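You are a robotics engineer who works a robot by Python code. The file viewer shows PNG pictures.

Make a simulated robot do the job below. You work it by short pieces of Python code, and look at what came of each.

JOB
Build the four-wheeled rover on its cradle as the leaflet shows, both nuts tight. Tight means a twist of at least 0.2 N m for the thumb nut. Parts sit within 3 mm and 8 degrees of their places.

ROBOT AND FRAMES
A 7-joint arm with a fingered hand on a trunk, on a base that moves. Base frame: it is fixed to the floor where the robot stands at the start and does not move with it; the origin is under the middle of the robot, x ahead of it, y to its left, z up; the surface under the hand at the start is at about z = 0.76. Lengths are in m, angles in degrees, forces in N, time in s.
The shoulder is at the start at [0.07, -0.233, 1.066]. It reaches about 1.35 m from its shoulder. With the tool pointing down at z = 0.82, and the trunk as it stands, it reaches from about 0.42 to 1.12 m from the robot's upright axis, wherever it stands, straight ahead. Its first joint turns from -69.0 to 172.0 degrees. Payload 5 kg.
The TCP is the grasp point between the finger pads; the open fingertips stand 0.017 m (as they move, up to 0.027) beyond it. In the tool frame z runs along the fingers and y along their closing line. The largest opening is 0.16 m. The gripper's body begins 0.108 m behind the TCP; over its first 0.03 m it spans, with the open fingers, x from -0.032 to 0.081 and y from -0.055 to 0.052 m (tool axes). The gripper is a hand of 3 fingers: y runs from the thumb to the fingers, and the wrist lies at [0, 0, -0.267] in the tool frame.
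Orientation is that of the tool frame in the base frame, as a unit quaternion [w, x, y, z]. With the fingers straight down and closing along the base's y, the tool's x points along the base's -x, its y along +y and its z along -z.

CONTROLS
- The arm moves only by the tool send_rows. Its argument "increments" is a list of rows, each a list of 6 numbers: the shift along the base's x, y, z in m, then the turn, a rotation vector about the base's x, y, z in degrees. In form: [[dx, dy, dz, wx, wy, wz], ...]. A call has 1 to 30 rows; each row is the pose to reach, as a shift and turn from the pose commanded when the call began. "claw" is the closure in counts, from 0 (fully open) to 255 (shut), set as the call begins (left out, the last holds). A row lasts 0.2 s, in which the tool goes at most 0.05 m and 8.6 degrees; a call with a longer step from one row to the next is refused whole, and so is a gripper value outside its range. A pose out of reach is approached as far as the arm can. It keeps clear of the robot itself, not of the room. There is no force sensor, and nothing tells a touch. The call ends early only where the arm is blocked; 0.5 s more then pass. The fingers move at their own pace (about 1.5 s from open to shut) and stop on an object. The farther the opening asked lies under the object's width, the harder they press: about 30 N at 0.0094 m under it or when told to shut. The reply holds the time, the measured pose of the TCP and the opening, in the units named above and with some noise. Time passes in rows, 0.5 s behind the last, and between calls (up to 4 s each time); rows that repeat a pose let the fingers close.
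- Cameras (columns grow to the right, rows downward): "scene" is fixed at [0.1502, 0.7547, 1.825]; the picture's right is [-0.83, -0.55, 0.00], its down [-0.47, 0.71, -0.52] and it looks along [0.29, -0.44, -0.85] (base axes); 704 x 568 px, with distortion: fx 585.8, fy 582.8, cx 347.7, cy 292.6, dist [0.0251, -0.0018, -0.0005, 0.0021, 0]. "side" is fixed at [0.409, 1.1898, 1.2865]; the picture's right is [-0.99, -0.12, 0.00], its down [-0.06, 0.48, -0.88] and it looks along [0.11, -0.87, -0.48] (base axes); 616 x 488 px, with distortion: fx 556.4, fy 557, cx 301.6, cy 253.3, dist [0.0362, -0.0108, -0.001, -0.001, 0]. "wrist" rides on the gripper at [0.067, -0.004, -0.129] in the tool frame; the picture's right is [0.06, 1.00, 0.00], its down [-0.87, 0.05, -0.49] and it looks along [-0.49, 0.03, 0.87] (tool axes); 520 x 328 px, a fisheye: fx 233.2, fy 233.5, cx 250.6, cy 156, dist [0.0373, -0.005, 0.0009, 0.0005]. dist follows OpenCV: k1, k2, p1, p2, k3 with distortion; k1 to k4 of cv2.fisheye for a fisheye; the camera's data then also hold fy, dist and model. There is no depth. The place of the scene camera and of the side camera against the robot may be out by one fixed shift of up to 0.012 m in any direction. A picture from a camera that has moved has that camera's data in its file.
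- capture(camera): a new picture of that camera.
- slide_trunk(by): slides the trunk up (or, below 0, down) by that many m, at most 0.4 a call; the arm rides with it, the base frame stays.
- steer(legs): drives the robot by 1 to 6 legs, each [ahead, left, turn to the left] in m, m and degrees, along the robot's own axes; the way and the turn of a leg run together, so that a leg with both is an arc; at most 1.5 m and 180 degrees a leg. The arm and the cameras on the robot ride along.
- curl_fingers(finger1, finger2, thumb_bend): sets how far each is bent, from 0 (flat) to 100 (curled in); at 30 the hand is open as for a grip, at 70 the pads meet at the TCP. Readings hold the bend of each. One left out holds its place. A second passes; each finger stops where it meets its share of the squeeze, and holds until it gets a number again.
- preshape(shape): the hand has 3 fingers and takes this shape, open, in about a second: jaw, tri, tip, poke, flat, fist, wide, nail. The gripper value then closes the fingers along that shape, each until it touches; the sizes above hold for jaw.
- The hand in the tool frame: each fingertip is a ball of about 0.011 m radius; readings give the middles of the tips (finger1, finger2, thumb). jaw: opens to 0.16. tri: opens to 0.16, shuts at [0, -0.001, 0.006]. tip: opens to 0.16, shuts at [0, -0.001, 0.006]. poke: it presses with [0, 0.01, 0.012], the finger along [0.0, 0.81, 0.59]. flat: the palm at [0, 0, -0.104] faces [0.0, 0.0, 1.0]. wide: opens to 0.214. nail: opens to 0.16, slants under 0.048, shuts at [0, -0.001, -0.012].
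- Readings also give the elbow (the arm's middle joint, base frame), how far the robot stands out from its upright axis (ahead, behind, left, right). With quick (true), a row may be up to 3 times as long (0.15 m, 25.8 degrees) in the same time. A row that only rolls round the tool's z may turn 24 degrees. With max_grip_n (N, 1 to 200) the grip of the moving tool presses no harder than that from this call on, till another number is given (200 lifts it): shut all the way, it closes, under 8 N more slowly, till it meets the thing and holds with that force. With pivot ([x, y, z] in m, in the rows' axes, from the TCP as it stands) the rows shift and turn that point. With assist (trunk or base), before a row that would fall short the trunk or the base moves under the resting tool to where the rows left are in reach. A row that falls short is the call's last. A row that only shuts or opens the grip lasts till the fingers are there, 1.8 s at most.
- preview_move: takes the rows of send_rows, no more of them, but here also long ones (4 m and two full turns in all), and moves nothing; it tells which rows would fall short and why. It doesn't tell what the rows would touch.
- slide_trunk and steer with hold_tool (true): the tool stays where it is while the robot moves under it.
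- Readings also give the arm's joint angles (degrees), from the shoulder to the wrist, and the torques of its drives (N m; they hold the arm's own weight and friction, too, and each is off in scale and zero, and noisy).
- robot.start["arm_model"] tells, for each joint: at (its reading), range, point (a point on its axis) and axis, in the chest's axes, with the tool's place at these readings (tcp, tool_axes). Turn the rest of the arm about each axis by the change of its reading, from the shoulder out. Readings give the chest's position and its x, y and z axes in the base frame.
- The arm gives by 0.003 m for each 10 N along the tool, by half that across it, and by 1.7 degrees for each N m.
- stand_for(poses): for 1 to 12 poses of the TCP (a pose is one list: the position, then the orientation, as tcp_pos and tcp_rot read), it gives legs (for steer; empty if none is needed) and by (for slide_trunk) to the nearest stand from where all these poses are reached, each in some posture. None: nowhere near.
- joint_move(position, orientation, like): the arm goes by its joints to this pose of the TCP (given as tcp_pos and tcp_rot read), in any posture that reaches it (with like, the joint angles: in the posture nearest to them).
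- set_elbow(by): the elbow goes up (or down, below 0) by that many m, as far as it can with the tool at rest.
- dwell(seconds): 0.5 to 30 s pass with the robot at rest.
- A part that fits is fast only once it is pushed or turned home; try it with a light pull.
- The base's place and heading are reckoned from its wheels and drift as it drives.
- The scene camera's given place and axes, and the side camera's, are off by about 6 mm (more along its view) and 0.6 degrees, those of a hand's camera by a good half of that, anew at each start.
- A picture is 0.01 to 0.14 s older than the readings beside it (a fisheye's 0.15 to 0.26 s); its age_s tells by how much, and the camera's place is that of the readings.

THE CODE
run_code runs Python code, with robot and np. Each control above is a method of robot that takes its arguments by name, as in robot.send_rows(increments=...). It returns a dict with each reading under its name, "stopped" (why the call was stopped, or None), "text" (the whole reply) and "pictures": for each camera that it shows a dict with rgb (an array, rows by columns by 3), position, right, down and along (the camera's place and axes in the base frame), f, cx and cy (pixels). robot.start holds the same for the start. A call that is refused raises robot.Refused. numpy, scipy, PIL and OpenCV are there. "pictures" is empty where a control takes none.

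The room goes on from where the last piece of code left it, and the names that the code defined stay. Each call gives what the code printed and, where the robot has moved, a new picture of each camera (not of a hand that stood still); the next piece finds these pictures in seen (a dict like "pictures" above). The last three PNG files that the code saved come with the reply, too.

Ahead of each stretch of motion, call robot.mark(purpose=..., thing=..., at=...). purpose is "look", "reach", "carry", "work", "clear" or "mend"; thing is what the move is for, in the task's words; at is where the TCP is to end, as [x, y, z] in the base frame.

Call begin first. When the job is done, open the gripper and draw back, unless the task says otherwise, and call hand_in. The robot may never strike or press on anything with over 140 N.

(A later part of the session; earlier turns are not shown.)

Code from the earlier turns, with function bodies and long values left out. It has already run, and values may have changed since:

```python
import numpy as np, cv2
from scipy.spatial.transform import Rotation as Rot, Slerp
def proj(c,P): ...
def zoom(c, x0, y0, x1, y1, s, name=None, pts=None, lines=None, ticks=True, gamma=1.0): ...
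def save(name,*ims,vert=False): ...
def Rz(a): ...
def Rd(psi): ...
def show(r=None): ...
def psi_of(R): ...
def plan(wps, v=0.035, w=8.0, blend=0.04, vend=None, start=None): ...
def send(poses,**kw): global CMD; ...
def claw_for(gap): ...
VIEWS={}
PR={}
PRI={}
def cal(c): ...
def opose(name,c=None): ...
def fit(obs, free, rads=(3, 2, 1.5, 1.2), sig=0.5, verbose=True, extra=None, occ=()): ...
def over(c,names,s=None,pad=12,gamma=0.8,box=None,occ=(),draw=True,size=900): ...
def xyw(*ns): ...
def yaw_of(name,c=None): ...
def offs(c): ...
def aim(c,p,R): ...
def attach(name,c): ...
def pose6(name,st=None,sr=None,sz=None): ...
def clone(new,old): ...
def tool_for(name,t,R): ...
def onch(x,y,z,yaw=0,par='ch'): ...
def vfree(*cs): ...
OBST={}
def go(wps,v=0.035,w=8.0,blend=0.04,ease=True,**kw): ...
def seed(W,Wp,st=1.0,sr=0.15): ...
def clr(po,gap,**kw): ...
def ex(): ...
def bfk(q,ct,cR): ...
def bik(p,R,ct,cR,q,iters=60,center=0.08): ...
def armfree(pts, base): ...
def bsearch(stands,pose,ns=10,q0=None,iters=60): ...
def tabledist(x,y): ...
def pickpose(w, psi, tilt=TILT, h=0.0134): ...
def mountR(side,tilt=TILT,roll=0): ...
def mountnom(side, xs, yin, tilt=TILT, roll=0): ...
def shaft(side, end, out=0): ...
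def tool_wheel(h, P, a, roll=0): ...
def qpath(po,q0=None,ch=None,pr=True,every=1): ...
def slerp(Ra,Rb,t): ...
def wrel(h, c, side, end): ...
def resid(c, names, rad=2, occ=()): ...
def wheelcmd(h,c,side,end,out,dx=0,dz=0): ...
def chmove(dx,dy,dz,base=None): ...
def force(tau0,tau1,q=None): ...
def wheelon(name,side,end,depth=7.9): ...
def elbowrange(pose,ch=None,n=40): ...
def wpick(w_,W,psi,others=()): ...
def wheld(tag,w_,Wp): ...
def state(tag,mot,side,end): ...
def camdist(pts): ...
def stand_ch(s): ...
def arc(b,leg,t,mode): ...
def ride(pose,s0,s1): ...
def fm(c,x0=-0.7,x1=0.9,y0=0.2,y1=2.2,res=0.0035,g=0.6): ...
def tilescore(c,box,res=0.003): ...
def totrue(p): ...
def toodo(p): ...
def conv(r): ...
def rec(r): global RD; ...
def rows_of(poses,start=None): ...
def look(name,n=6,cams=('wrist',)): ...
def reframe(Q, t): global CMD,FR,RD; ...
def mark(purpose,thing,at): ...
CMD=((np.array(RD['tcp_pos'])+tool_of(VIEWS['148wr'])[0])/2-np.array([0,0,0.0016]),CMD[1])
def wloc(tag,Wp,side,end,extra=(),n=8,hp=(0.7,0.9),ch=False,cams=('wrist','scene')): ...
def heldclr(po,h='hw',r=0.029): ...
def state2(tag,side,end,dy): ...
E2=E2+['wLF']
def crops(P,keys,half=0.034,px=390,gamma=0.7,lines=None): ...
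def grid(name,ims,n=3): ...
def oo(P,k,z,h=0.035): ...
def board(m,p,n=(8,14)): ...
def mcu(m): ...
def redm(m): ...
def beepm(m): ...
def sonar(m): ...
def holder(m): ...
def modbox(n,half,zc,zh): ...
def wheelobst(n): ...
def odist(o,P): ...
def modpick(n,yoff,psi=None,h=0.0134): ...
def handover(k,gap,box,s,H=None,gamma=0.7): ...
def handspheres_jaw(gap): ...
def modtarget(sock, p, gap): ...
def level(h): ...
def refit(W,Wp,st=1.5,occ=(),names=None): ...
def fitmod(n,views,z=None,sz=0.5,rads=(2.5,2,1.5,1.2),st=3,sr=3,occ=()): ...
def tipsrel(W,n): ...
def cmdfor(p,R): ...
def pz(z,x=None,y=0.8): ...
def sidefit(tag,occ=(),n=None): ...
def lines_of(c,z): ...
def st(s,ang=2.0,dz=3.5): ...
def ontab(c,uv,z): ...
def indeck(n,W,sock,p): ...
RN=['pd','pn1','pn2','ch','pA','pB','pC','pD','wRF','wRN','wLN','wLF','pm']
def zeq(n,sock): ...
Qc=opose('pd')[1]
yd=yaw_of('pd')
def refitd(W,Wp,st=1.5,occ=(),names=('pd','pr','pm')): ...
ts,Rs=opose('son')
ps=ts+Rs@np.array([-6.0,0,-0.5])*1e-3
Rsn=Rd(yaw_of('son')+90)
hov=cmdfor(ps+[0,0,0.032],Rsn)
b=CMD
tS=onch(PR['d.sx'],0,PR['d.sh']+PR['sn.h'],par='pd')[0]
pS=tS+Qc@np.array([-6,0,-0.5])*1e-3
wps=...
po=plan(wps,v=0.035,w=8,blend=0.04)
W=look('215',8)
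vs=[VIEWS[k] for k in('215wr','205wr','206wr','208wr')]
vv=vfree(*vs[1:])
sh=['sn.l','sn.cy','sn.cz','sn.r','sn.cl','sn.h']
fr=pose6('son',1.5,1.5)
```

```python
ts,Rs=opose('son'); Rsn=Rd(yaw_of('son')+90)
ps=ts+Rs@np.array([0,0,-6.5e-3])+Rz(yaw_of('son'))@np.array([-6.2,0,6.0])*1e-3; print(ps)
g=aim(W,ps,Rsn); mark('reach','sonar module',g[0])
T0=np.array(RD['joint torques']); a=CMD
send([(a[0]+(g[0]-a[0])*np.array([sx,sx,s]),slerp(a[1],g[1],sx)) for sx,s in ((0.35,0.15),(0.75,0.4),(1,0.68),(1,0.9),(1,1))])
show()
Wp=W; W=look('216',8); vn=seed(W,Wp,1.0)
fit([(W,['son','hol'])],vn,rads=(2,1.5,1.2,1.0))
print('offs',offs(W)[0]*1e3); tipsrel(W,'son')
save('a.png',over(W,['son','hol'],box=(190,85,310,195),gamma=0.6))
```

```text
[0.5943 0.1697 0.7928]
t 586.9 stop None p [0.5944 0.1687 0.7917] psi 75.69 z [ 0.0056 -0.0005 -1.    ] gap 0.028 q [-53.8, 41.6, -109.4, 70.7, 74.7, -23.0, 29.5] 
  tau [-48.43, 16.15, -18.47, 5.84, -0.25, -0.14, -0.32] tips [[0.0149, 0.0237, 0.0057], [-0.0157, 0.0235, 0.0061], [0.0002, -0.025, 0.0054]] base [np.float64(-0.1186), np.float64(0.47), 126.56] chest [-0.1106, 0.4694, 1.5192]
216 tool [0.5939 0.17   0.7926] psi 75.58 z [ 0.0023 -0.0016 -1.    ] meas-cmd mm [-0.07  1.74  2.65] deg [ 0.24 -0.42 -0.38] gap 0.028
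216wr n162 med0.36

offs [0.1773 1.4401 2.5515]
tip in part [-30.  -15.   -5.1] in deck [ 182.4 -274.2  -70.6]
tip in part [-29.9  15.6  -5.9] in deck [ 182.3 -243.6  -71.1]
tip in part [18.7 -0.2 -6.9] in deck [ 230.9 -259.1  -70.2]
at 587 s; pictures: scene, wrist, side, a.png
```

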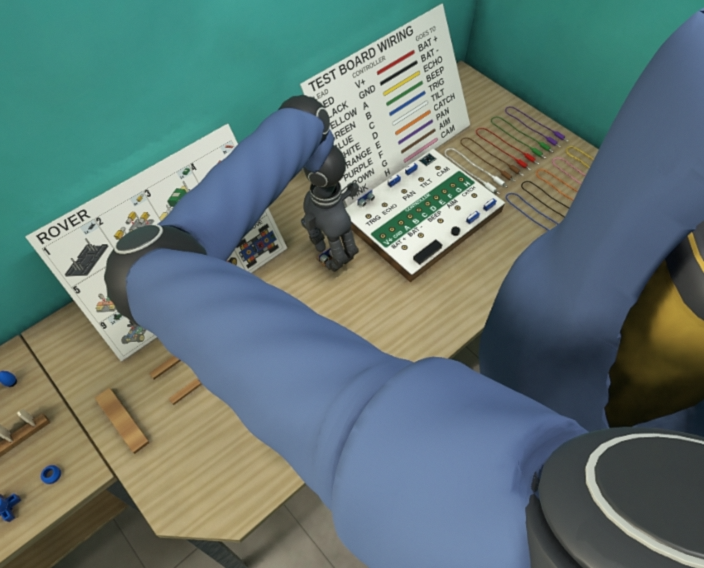

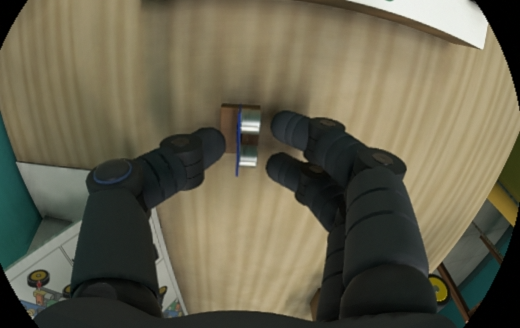

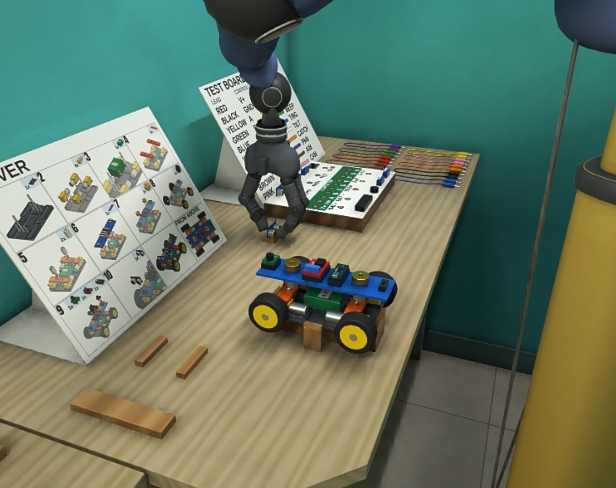

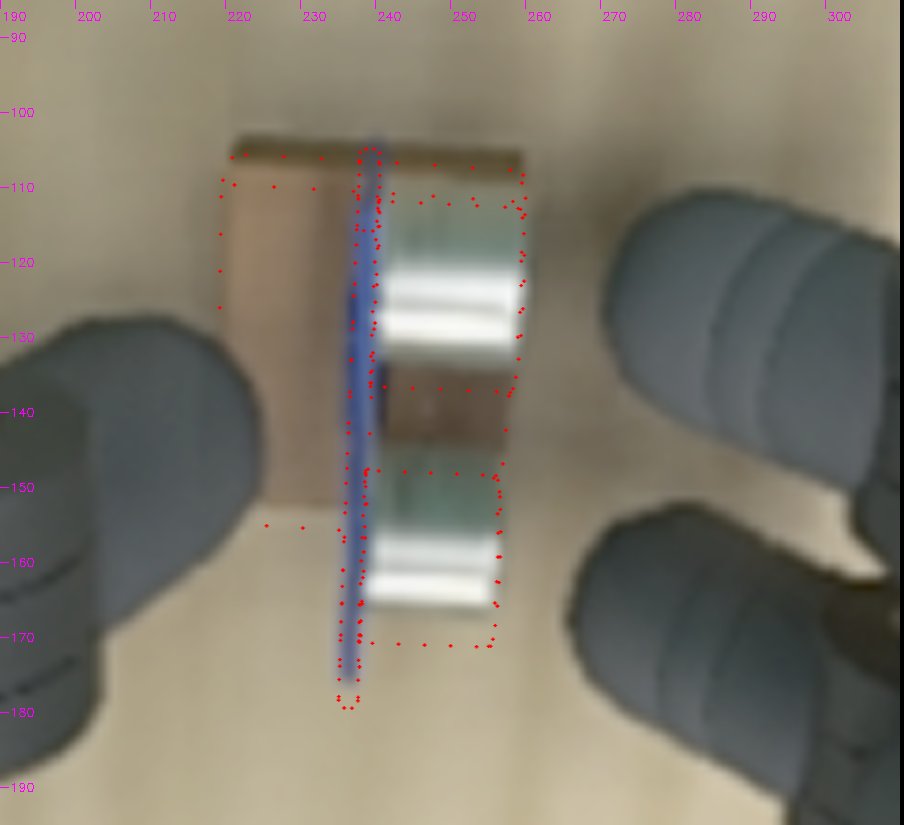

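```python
W=look('217',8); vn=seed(W,Wp,2.0); PR[vn[1]]+=2.0
fit([(W,['son','hol'])],vn,rads=(3,2,1.5,1.2,1.0))
print('offs',offs(W)[0]*1e3,np.degrees(Rot.from_matrix(offs(W)[1]).as_rotvec())); tipsrel(W,'son')
save('a.png',over(W,['son','hol'],box=(190,85,310,195),gamma=0.6))
```

```text
217 tool [0.5939 0.17   0.7926] psi 75.58 z [ 0.0023 -0.0016 -1.    ] meas-cmd mm [-0.07  1.74  2.65] deg [ 0.24 -0.42 -0.38] gap 0.028
217wr n198 med0.34

offs [0.4972 2.8623 4.3873] [ 0.2261 -0.4468 -0.3643]
tip in part [-30.  -13.5  -3.2] in deck [ 182.3 -272.8  -68.8]
tip in part [-29.8  17.1  -4. ] in deck [ 182.2 -242.2  -69.2]
tip in part [18.7  1.3 -5. ] in deck [ 230.8 -257.6  -68.4]
at 587 s; pictures: a.png
```

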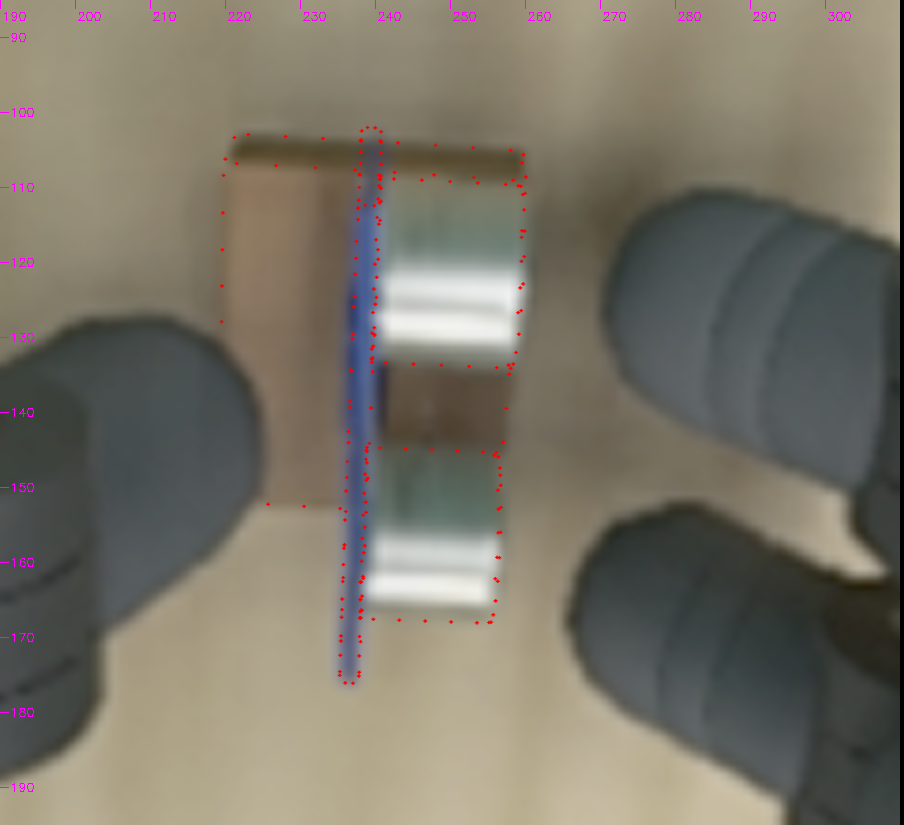

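```python
b=CMD; d=Rz(yaw_of('son'))@np.array([0,-1.7,-2.7])*1e-3; u=(b[0]+d,b[1])
send([(b[0]+d*0.6,b[1]),u])
send([u,u,u],claw=255,max_grip_n=16)
show(); print(force(T0,RD['joint torques']))
Wp=W; W=look('218',8); look('218',8,('side',)); vn=seed(W,Wp,1.5)
fit([(W,['hol'])],vn,rads=(3,2,1.5,1.2,1.0),occ=['son'])
clone('hs','son'); attach('hs',W)
fit([(W,['hs'])],pose6('hs',2,3),rads=(2,1.5,1.2,1.0))
print('offs',offs(W)[0]*1e3); tipsrel(W,'hs')
save('a.png',over(W,['hs','hol'],box=(190,85,310,195),gamma=0.6),zoom(W,190,85,310,195,7.5,gamma=0.6))
```

```text
t 589.2 stop None p [0.594  0.1669 0.792 ] psi 75.69 z [ 0.0054 -0.0034 -1.    ] gap 0.0111 q [-53.8, 41.4, -109.3, 70.4, 74.4, -23.0, 29.6] 
  tau [-49.47, 16.37, -18.11, 5.12, -0.41, -0.32, -0.29] tips [[0.0149, 0.0162, 0.0066], [-0.015, 0.0148, 0.0059], [-0.0001, -0.0156, 0.0038]] base [np.float64(-0.1187), np.float64(0.47), 126.56] chest [-0.1107, 0.4694, 1.5192]
[ 1.   0.1 -0.2]
218 tool [0.5942 0.1691 0.7901] psi 75.60 z [ 0.0013 -0.0015 -1.    ] meas-cmd mm [0.66 2.53 2.84] deg [ 0.25 -0.36 -0.36] gap 0.0111
218wr n27 med0.16

218wr n136 med0.27
hs.x 0.37(0.33), hs.y -6.47(0.07), hs.z 3.88(0.80), hs.yaw -91.69(0.18), hs.rx -1.23(0.51), hs.ry 0.93(0.84)
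offs [0.4287 2.1896 3.6741]
tip in part [-22.4 -15.8 -10.2] in deck [ 189.9 -275.1  -73.1]
tip in part [-21.9  14.2  -9.1] in deck [ 191.  -245.2  -72.4]
tip in part [ 9.   0.1 -7.9] in deck [ 221.6 -259.8  -70.2]
at 589 s; pictures: scene, wrist, side, a.png
```

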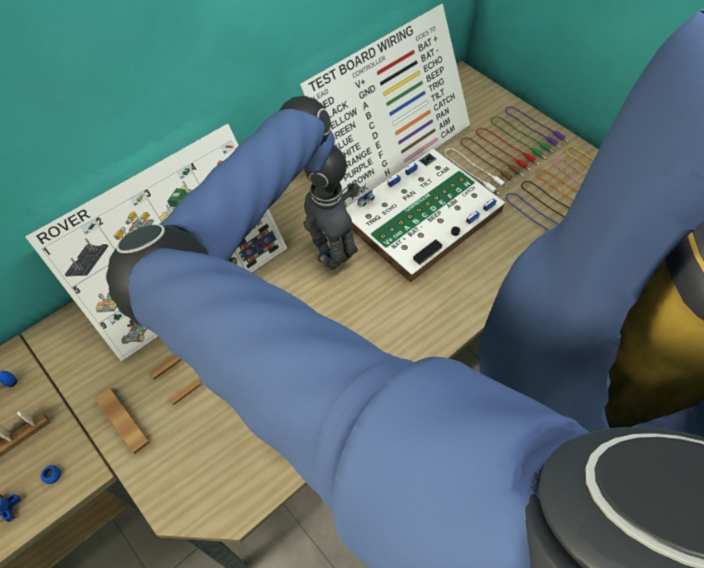

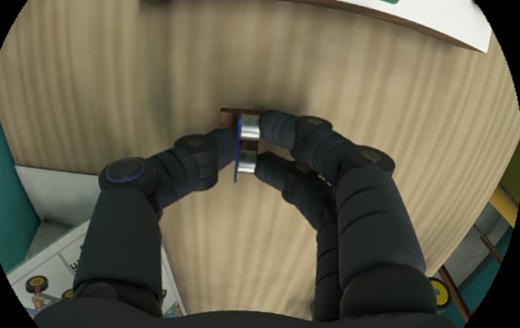

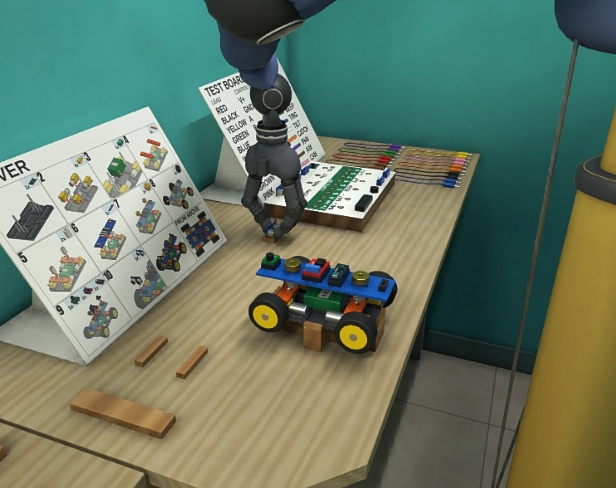

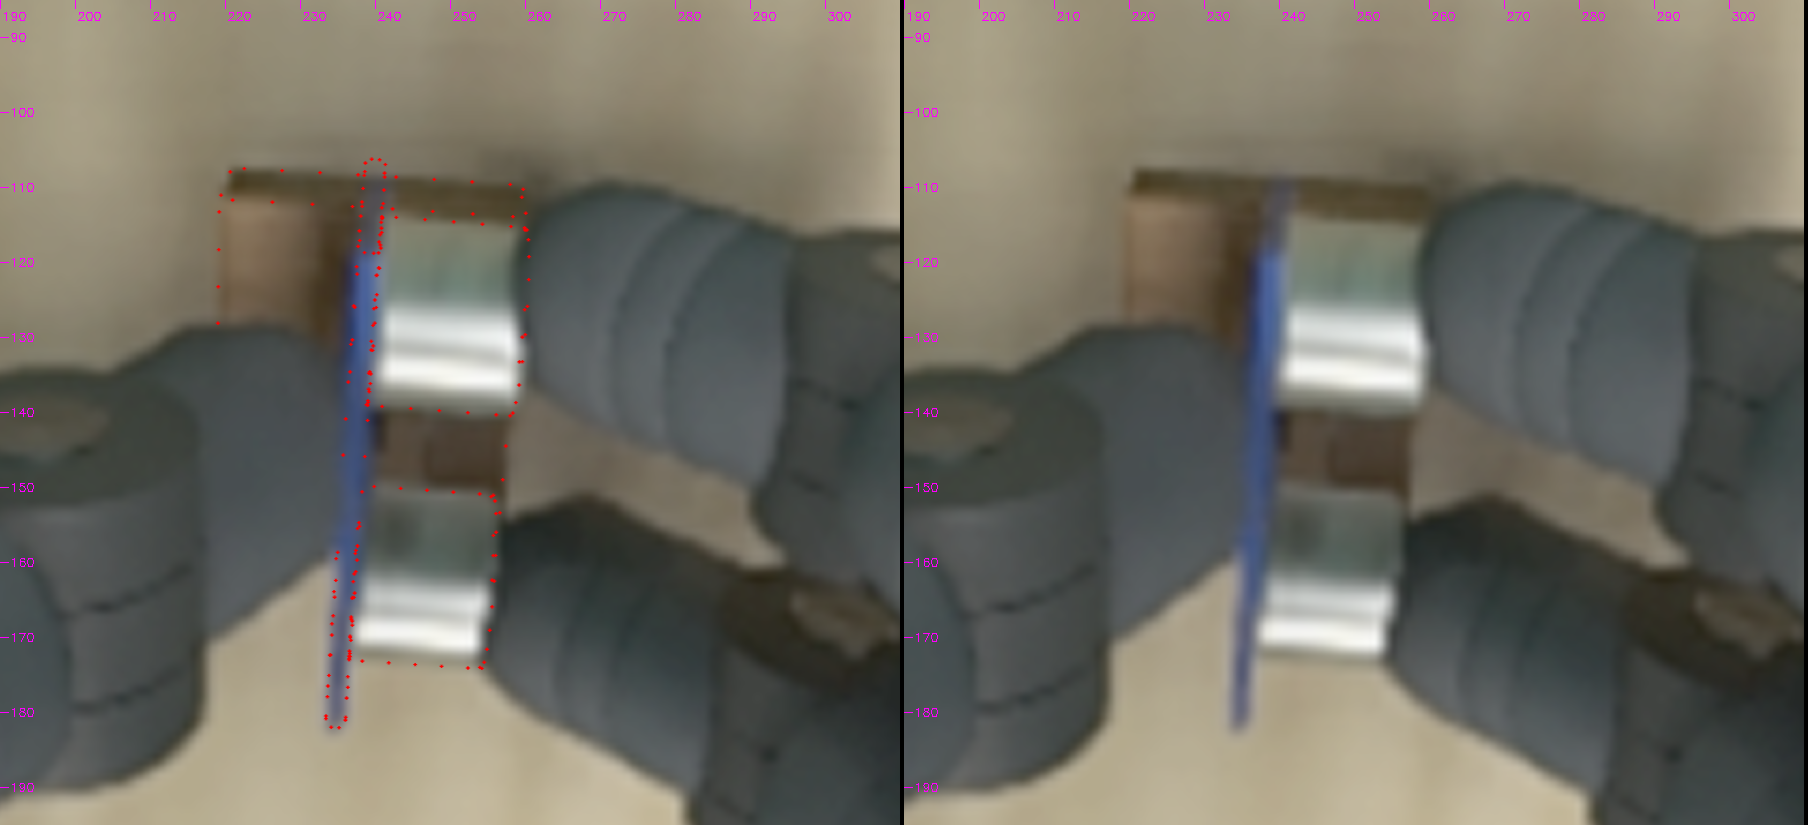

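```python
b=CMD
mark('carry','sonar module',pS)
send([(b[0]+np.array([0,0,0.028*s]),b[1]) for s in (0.08,0.25,0.5,0.8,1.0)])
show(); print(force(T0,RD['joint torques']))
Wp=W; W=look('219',8); look('219',16,('side','scene')); vn=seed(W,Wp,1.0)
fit([(W,['hs'])],pose6('hs',2,3),rads=(2,1.5,1.2,1.0)); tipsrel(W,'hs')
save('a.png',over(W,['hs','hol'],box=(190,75,310,195),gamma=0.6),zoom(W,190,75,310,195,7.5,gamma=0.6))
save('b.png',zoom(VIEWS['219si'],250,195,295,250,16,gamma=0.5),*crops(opose('hs',W)[0],['219sc'],half=0.06,px=880))
```

```text
t 590.7 stop None p [0.5927 0.1669 0.819 ] psi 75.69 z [ 0.0028 -0.0003 -1.    ] gap 0.0111 q [-54.7, 42.3, -110.5, 72.9, 77.1, -23.1, 27.7] 
  tau [-49.4, 16.1, -18.68, 5.65, -0.18, -0.22, -0.24] tips [[0.0149, 0.0162, 0.0066], [-0.015, 0.0148, 0.0059], [-0.0001, -0.0156, 0.0038]] base [np.float64(-0.1187), np.float64(0.47), 126.56] chest [-0.1106, 0.4694, 1.5192]
[0.2 0.4 0.9]
219 tool [0.5937 0.1672 0.816 ] psi 75.55 z [ 0.0031 -0.0023 -1.    ] meas-cmd mm [0.14 0.67 0.71] deg [ 0.2  -0.47 -0.41] gap 0.0111
219wr n144 med0.19
hs.x 0.27(0.37), hs.y -6.47(0.07), hs.z 4.19(0.86), hs.yaw -92.08(0.17), hs.rx -0.92(0.46), hs.ry 1.08(0.77)
tip in part [-22.3 -15.8 -10.7] in deck [ 189.9 -275.1  -45.1]
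tip in part [-22.   14.1  -9.5] in deck [ 191.  -245.2  -44.4]
tip in part [ 9.   0.3 -8.1] in deck [ 221.6 -259.8  -42.2]
at 591 s; pictures: scene, wrist, side, a.png, b.png
```

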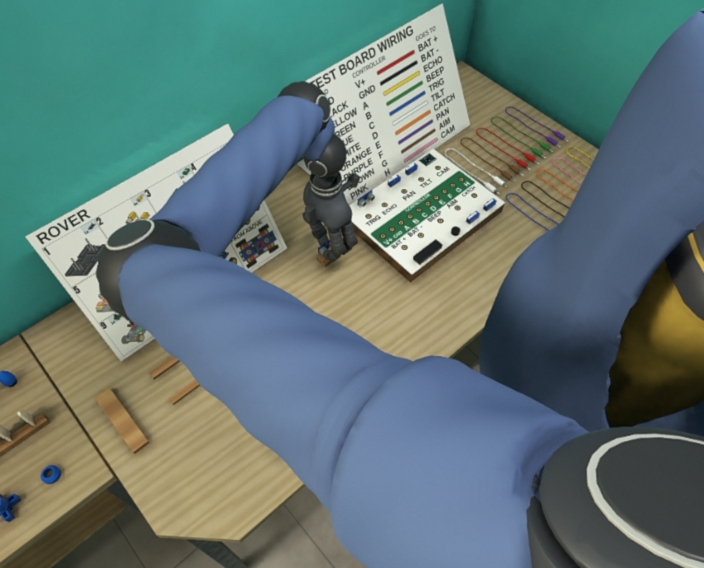

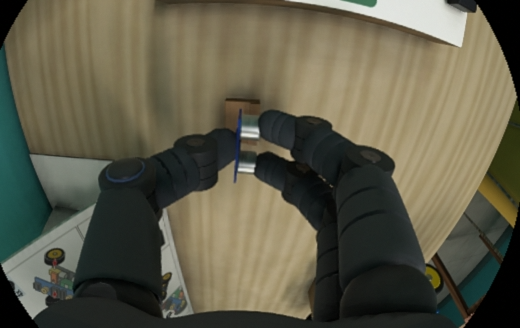

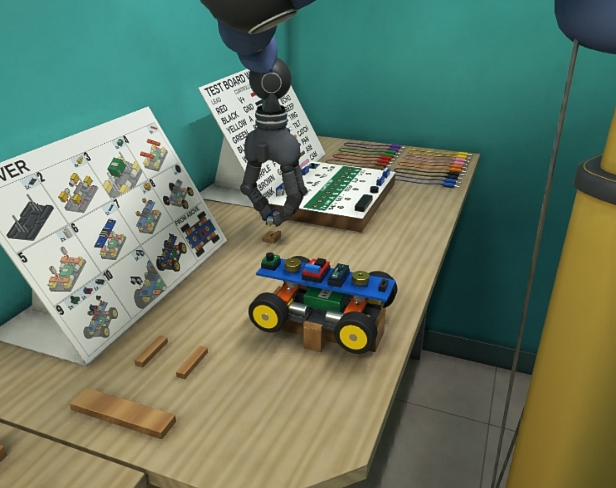

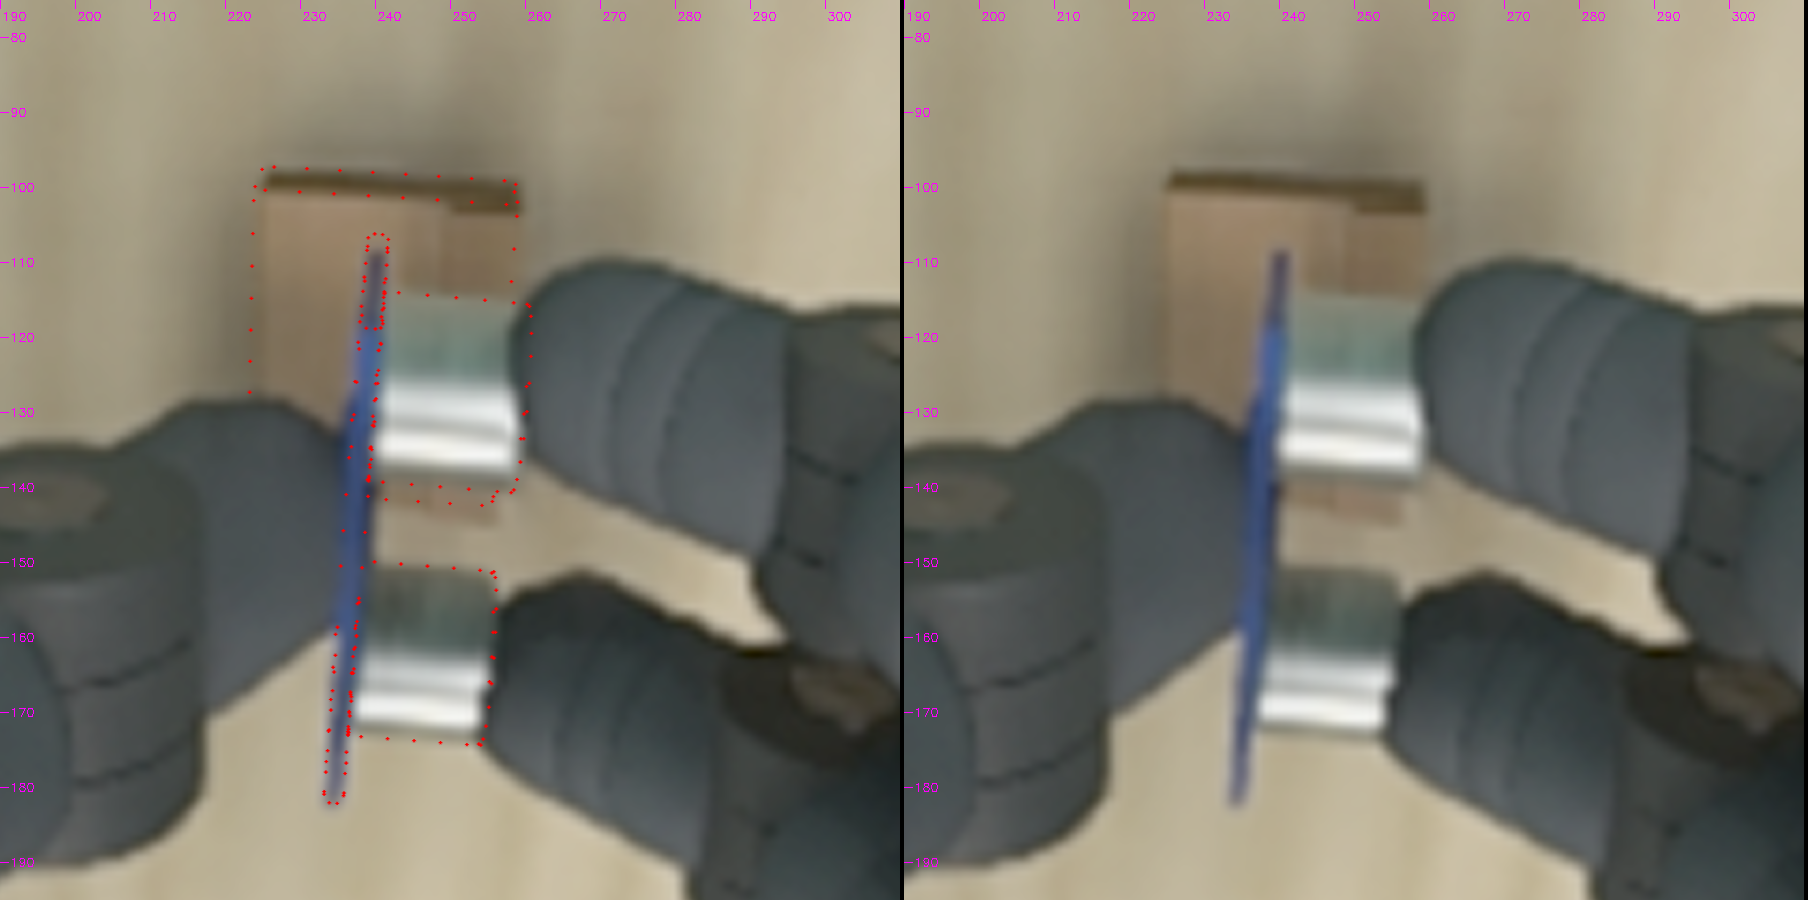

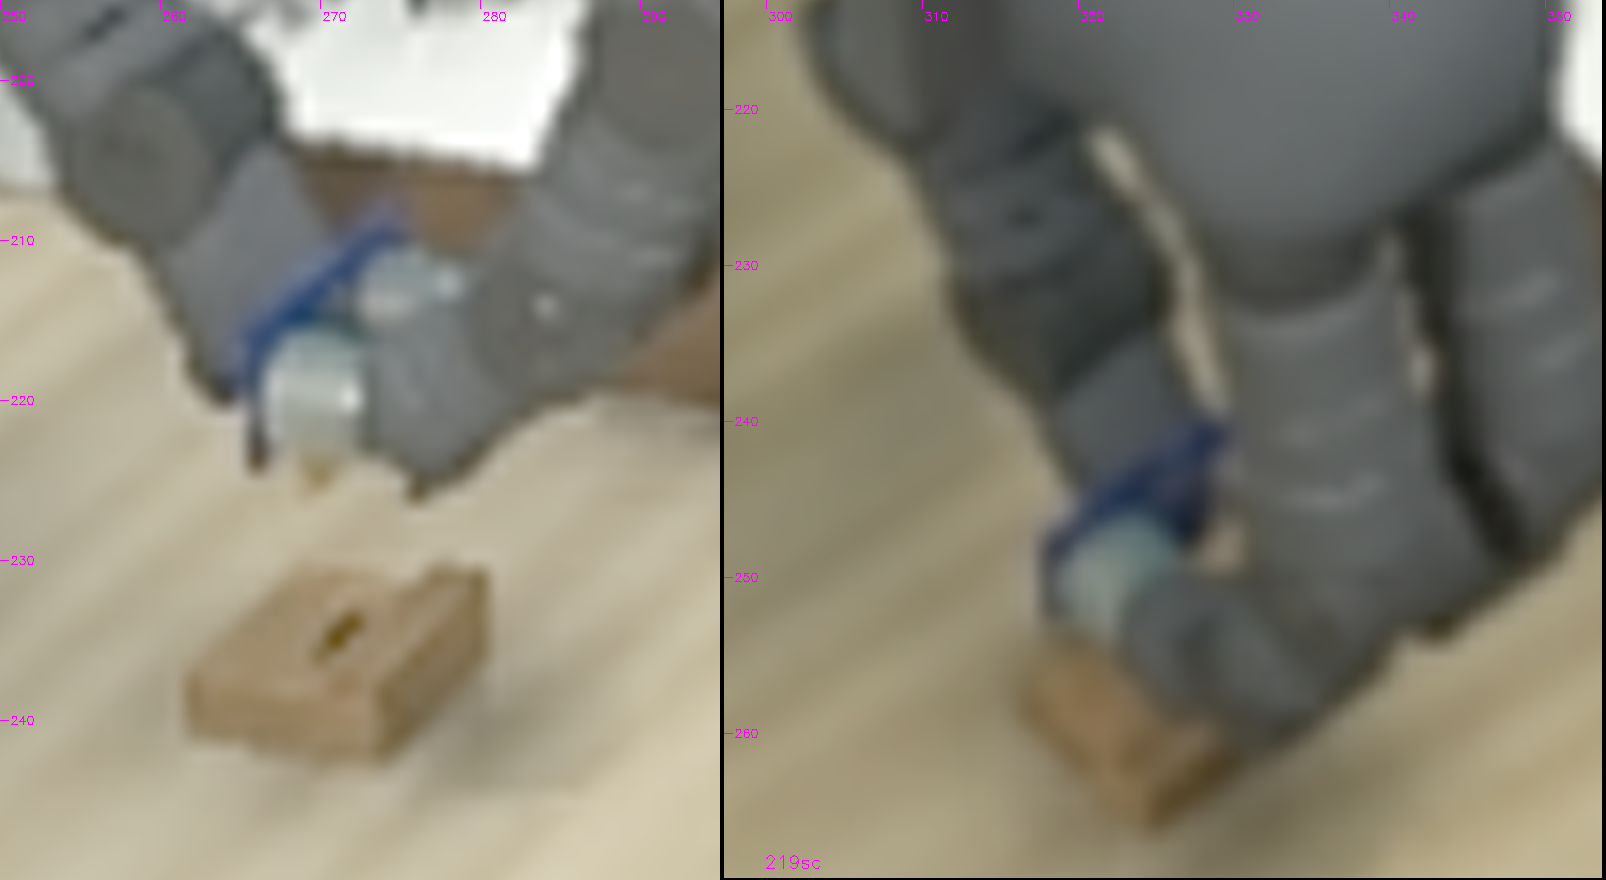

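```python
PR['sn.h']=19.5; PRI['sn.h']=(19.8,0.8)
for k in ['sn.l','sn.cy','sn.cz','sn.r','sn.cl']: PRI[k]=(PR[k],0.3)
vs=[VIEWS[k] for k in('215wr','205wr','206wr','208wr','217wr')]
vv=vfree(*vs[1:])
for c in vs[1:]:
    for k in vfree(c)[:3]: PRI[k]=(PR[k],1.0)
fit([(c,['son','hol']) for c in vs]+[(W,['hs']),(VIEWS['218wr'],['hs'])],pose6('son',1.5,1.5)+pose6('hs',2,2)+sh+vv,rads=(1.5,1.2,1.0))
# side view: register on the holder, then draw the held sonar
vn=vfree(W)
for k in vn[:3]: PRI[k]=(PR[k],2.0)
PR[vn[2]]-=2.0
fit([(W,['hol'])],vn,rads=(2,1.5,1.2),occ=['hs']); print('offs',offs(W)[0]*1e3)
c=VIEWS['219si']; vc=vfree(c)
for k in vc[:3]: PRI[k]=(0,2.5)
fit([(c,['pd','pn1','pn2','wLN','wLF','pbat','hol'])],vc,rads=(2.5,2,1.5,1.2),occ=E2)
t,R=opose('hs',W); print('held top',t)
L=[]
def pl(P): return proj(cal(c),np.array([t+R@np.array(p)*1e-3 for p in P]))
l=PR['sn.l']; h=PR['sn.h']
L.append((pl([(0,l,0),(0,-l,0),(0,-l,-h),(0,l,-h),(0,l,0)]),(255,0,0)))
for z,col in((26,(0,255,0)),(29,(0,255,255)),(32,(255,0,255))): L.append((pl([(0,-5,-z),(0,5,-z)]),col))
save('a.png',zoom(cal(c),255,203,290,246,20,gamma=0.5,lines=L),over(W,['hs','hol'],box=(205,85,285,190),gamma=0.6))
```

```text
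215wr n205 med0.32 | 205wr n205 med0.34 | 206wr n185 med0.23 | 208wr n209 med0.24 | 217wr n209 med0.32 | 219wr n149 med0.24 | 218wr n142 med0.23
son.x 600.02(0.07), son.y 168.02(0.11), son.z 793.44(0.28), son.yaw -14.56(0.10), son.rx -0.01(0.38), son.ry -2.40(0.25), hs.x 0.33(0.31), hs.y -6.48(0.05), hs.z 4.23(0.68), hs.yaw -91.91(0.12), hs.rx -0.82(0.36), hs.ry 0.90(0.60), sn.l 22.32(0.08), sn.cy 12.93(0.05), sn.cz 11.18(0.19), sn.r 7.96(0.04), sn.cl 11.94(0.06), sn.h 19.64(0.74)
219wr n30 med0.17

offs [1.0018 2.2578 2.2883]
219si n978 med0.25

held top [0.6009 0.1675 0.8218]
at 591 s; pictures: a.png
```

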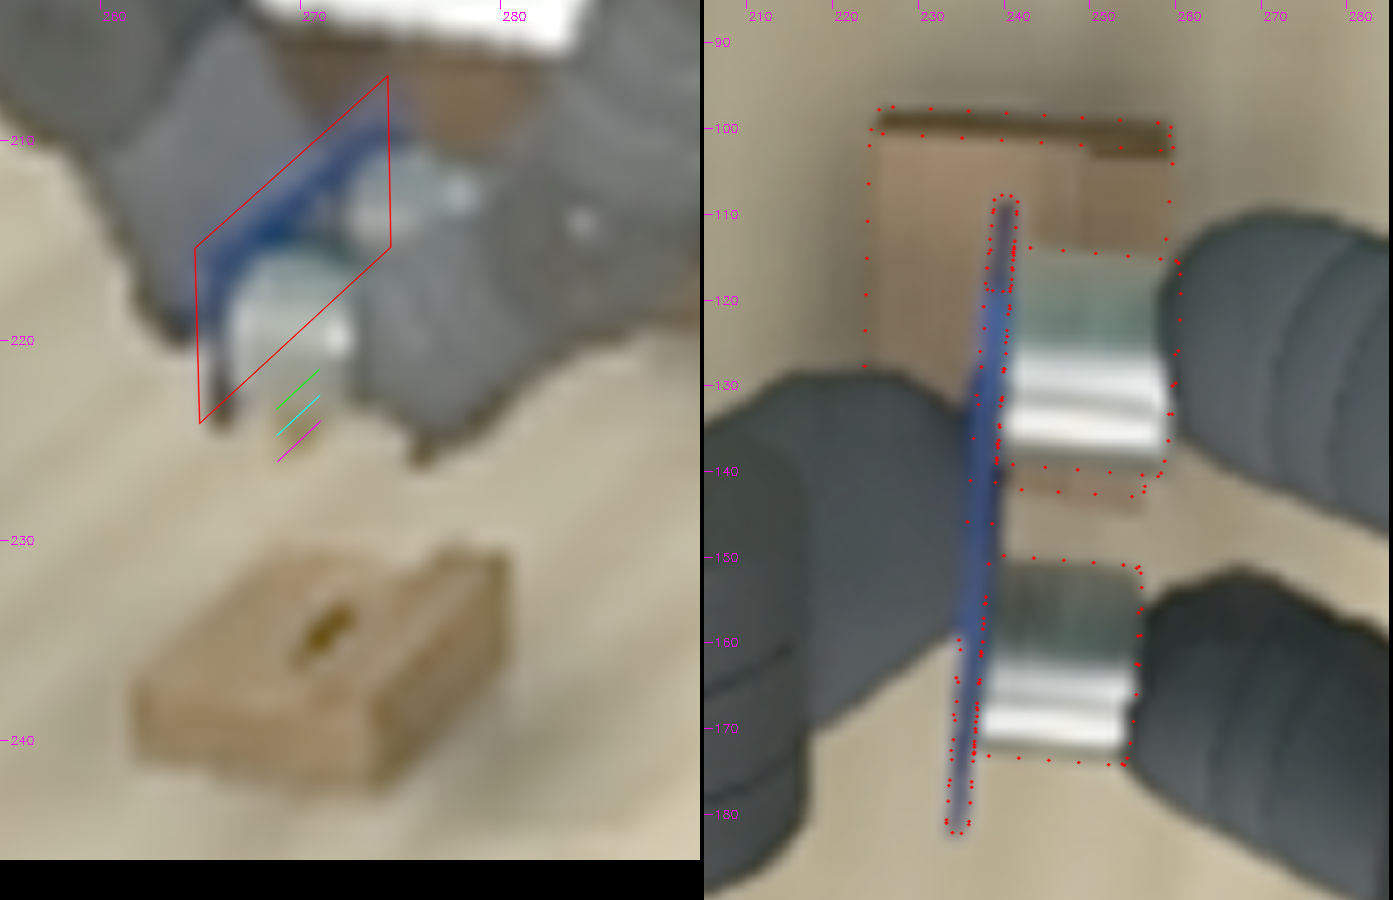

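```python
dpv=np.array([0.3,2.6,2.8])*1e-3; dRv=Rot.from_rotvec(np.radians([0.1,-0.4,-0.35])).as_matrix()
PR['hs.z']=3.8
PIN=30.0
def sontarget(gap): return onch(PR['d.sx'],0,PR['d.sh']+PIN+gap,par='pd')
t,Rt=sontarget(5.5); pT,RT=tool_for('hs',t,Rt); hv=cmdfor(pT,RT); print(hv[0],psi_of(hv[1]))
b=CMD; OBST.pop('son',None)
wps=[(b[0]+[-0.01,0.012,0.035],b[1]),(np.array([0.49,0.30,0.90]),slerp(b[1],hv[1],0.5)),(hv[0]+[0.008,-0.022,0.022],hv[1]),(hv[0]+[0,0,0.008],hv[1]),hv]
po=plan(wps,v=0.035,w=7,blend=0.04); print(len(po)); clr(po,0.011); qpath(po,every=4)
print([np.round(p[0],3).tolist() for p in po[-8:]])
mark('carry','sonar module',hv[0])
go(wps,v=0.035,w=7,blend=0.04)
show()
Wp=W; W=look('220',8); look('220',14,('side',))
vn=seed(W,VIEWS['193wr'],1.5)
save('a.png',over(W,E2+['hs'],box=(130,40,330,230),gamma=0.55))
```

```text
[0.3705 0.4945 0.8956] 77.28234664726963
17
{'deck': (19.9, 16, 49), 'skS': (13.7, 16, 24), 'stud1': (5.3, 16, 49)} rows 17 ik err 0.0000 margin (4.8, 5, array([ -56.,   57., -104.,  102.,   79.,  -20.,    9.])) q end [ -44.   74. -102.  129.   71.  -29.    0.]
0 [0.59  0.17  0.826] [ -55.   44. -109.   75.   77.  -22.   26.] dq 2 e 0.0000 m 7 free 0.199 elb [0.54 0.58 1.28]
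4 [0.523 0.258 0.883] [ -56.   54. -106.   97.   79.  -20.   12.] dq 5 e 0.0000 m 5 free 0.287 elb [0.56 0.67 1.32]
8 [0.448 0.365 0.907] [ -53.   64. -103.  115.   78.  -22.    2.] dq 4 e 0.0000 m 6 free 0.364 elb [0.56 0.76 1.36]
12 [0.377 0.477 0.913] [ -47.   73. -102.  129.   74.  -27.   -2.] dq 3 e 0.0000 m 10 free 0.290 elb [0.55 0.85 1.39]
16 [0.371 0.495 0.896] [ -44.   74. -102.  129.   72.  -29.    0.] dq 0 e 0.0000 m 12 free 0.287 elb [0.54 0.86 1.38]
[[0.43, 0.393, 0.909], [0.412, 0.421, 0.912], [0.394, 0.449, 0.915], [0.377, 0.477, 0.913], [0.371, 0.493, 0.903], [0.371, 0.495, 0.898], [0.371, 0.495, 0.896], [0.371, 0.495, 0.896]]
t 594.4 stop None p [0.3702 0.4951 0.8989] psi 77.17 z [-0.014   0.0196 -0.9997] gap 0.0111 q [-41.8, 72.8, -105.4, 129.0, 74.1, -28.7, -1.0] 
  tau [-21.19, 26.97, -14.97, 7.19, -0.29, 0.05, -0.24] tips [[0.0149, 0.0162, 0.0066], [-0.015, 0.0148, 0.0059], [-0.0001, -0.0156, 0.0038]] base [np.float64(-0.1187), np.float64(0.47), 126.56] chest [-0.111, 0.4733, 1.5205]
220 tool [0.3708 0.4967 0.8988] psi 77.12 z [-0.0149  0.0213 -0.9997] meas-cmd mm [0.24 2.14 3.24] deg [ 0.27 -0.17 -0.17] gap 0.0111
at 594 s; pictures: scene, wrist, side, a.png
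```

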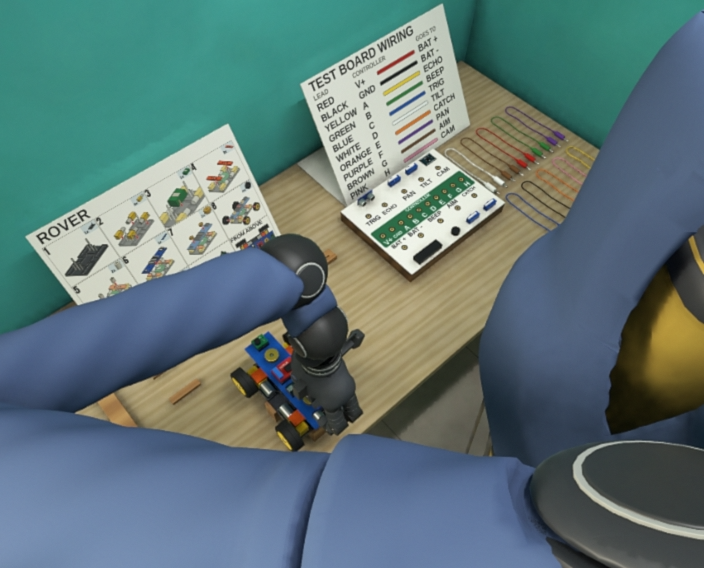

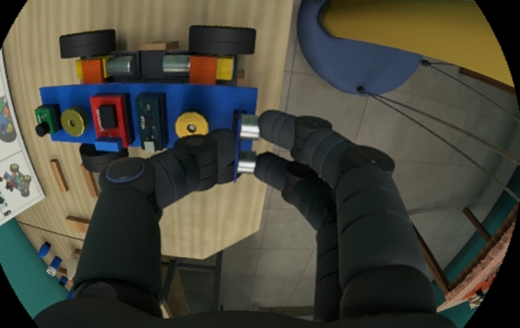

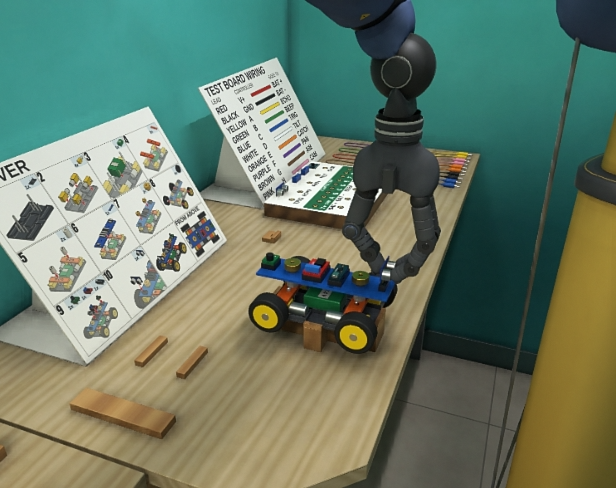

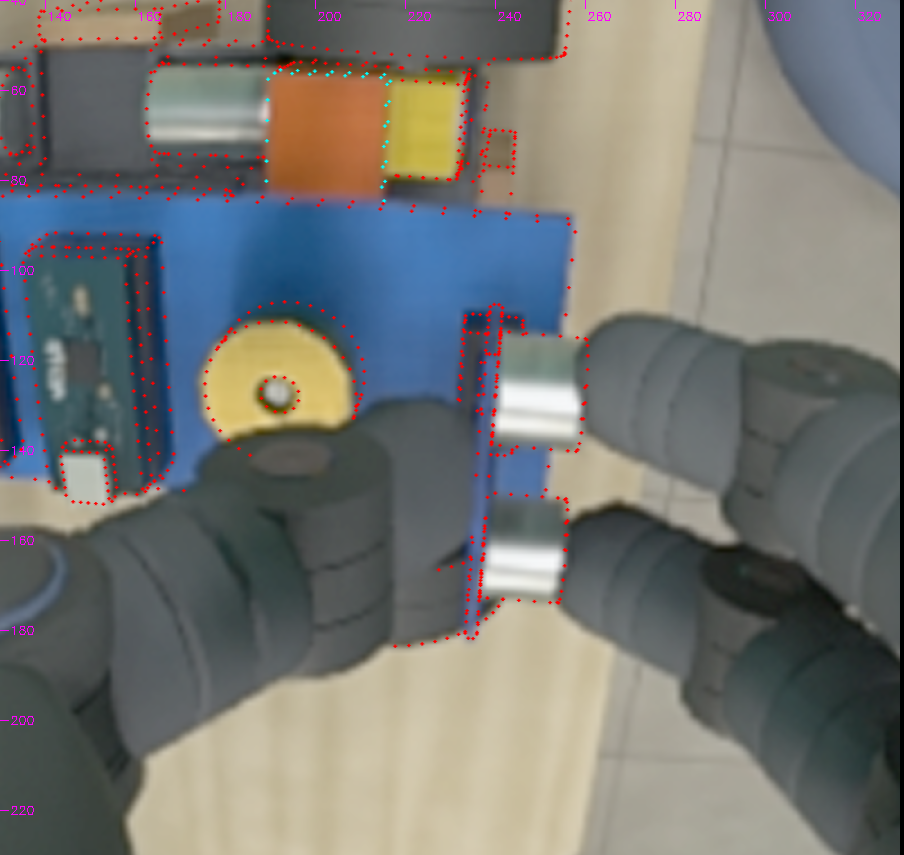

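```python
refitd(W,VIEWS['193wr'],occ=['hs'],names=('pd','pm','pr','pb','pn1'))
fit([(W,['hs'])],pose6('hs',0.5,0.7),rads=(1.5,1.2,1.0))
def sonoff(W):
    t,R=opose('hs',W); td,Rk=opose('pd'); e=np.degrees(Rot.from_matrix(Rk.T@R).as_rotvec())
    tip=Rk.T@(t-R[:,2]*PIN*1e-3-td)*1e3-[PR['d.sx'],0,PR['d.sh']]; print('pin tips over socket',np.round(tip,2),'rot',np.round(e,2)); return tip,e
sonoff(W)
c=sidefit('220')
def sonlines(c,W):
    t,R=opose('hs',W); L=[]
    pl=lambda P: proj(cal(c),np.array([t+R@np.array(p)*1e-3 for p in P])); l=PR['sn.l']; h=PR['sn.h']
    L.append((pl([(0,l,0),(0,-l,0),(0,-l,-h),(0,l,-h),(0,l,0)]),(255,0,0)))
    L.append((pl([(0,-5,-23),(0,-5,-PIN),(0,5,-PIN),(0,5,-23)]),(255,255,0)))
    L.append((proj(cal(c),np.array([onch(PR['d.sx'],y,PR['d.sh'],par='pd')[0] for y in(-7,7)])),(0,255,0)))
    return L
save('a.png',over(W,E2+['hs'],box=(205,85,285,190),gamma=0.5),zoom(W,205,85,285,190,8.5,gamma=0.45))
save('b.png',zoom(cal(c),365,250,405,295,20,gamma=0.5,lines=sonlines(c,W)),zoom(cal(c),365,250,405,295,20,gamma=0.5))
```

```text
220wr n1324 med0.37

offs [0.02 3.51 4.16] [ 0.1   0.12 -0.62]
220wr n631 med0.26

offs [0.34 3.38 3.03] [ 0.57 -0.24 -0.47]
220wr n149 med0.33
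hs.x 0.50(0.21), hs.y -6.52(0.07), hs.z 3.95(0.40), hs.yaw -92.00(0.18), hs.rx -0.77(0.42), hs.ry 0.85(0.49)
pin tips over socket [-0.27  1.13  5.86] rot [ 0.47  0.32 -0.21]
220si n909 med0.25
at 594 s; pictures: a.png, b.png
```

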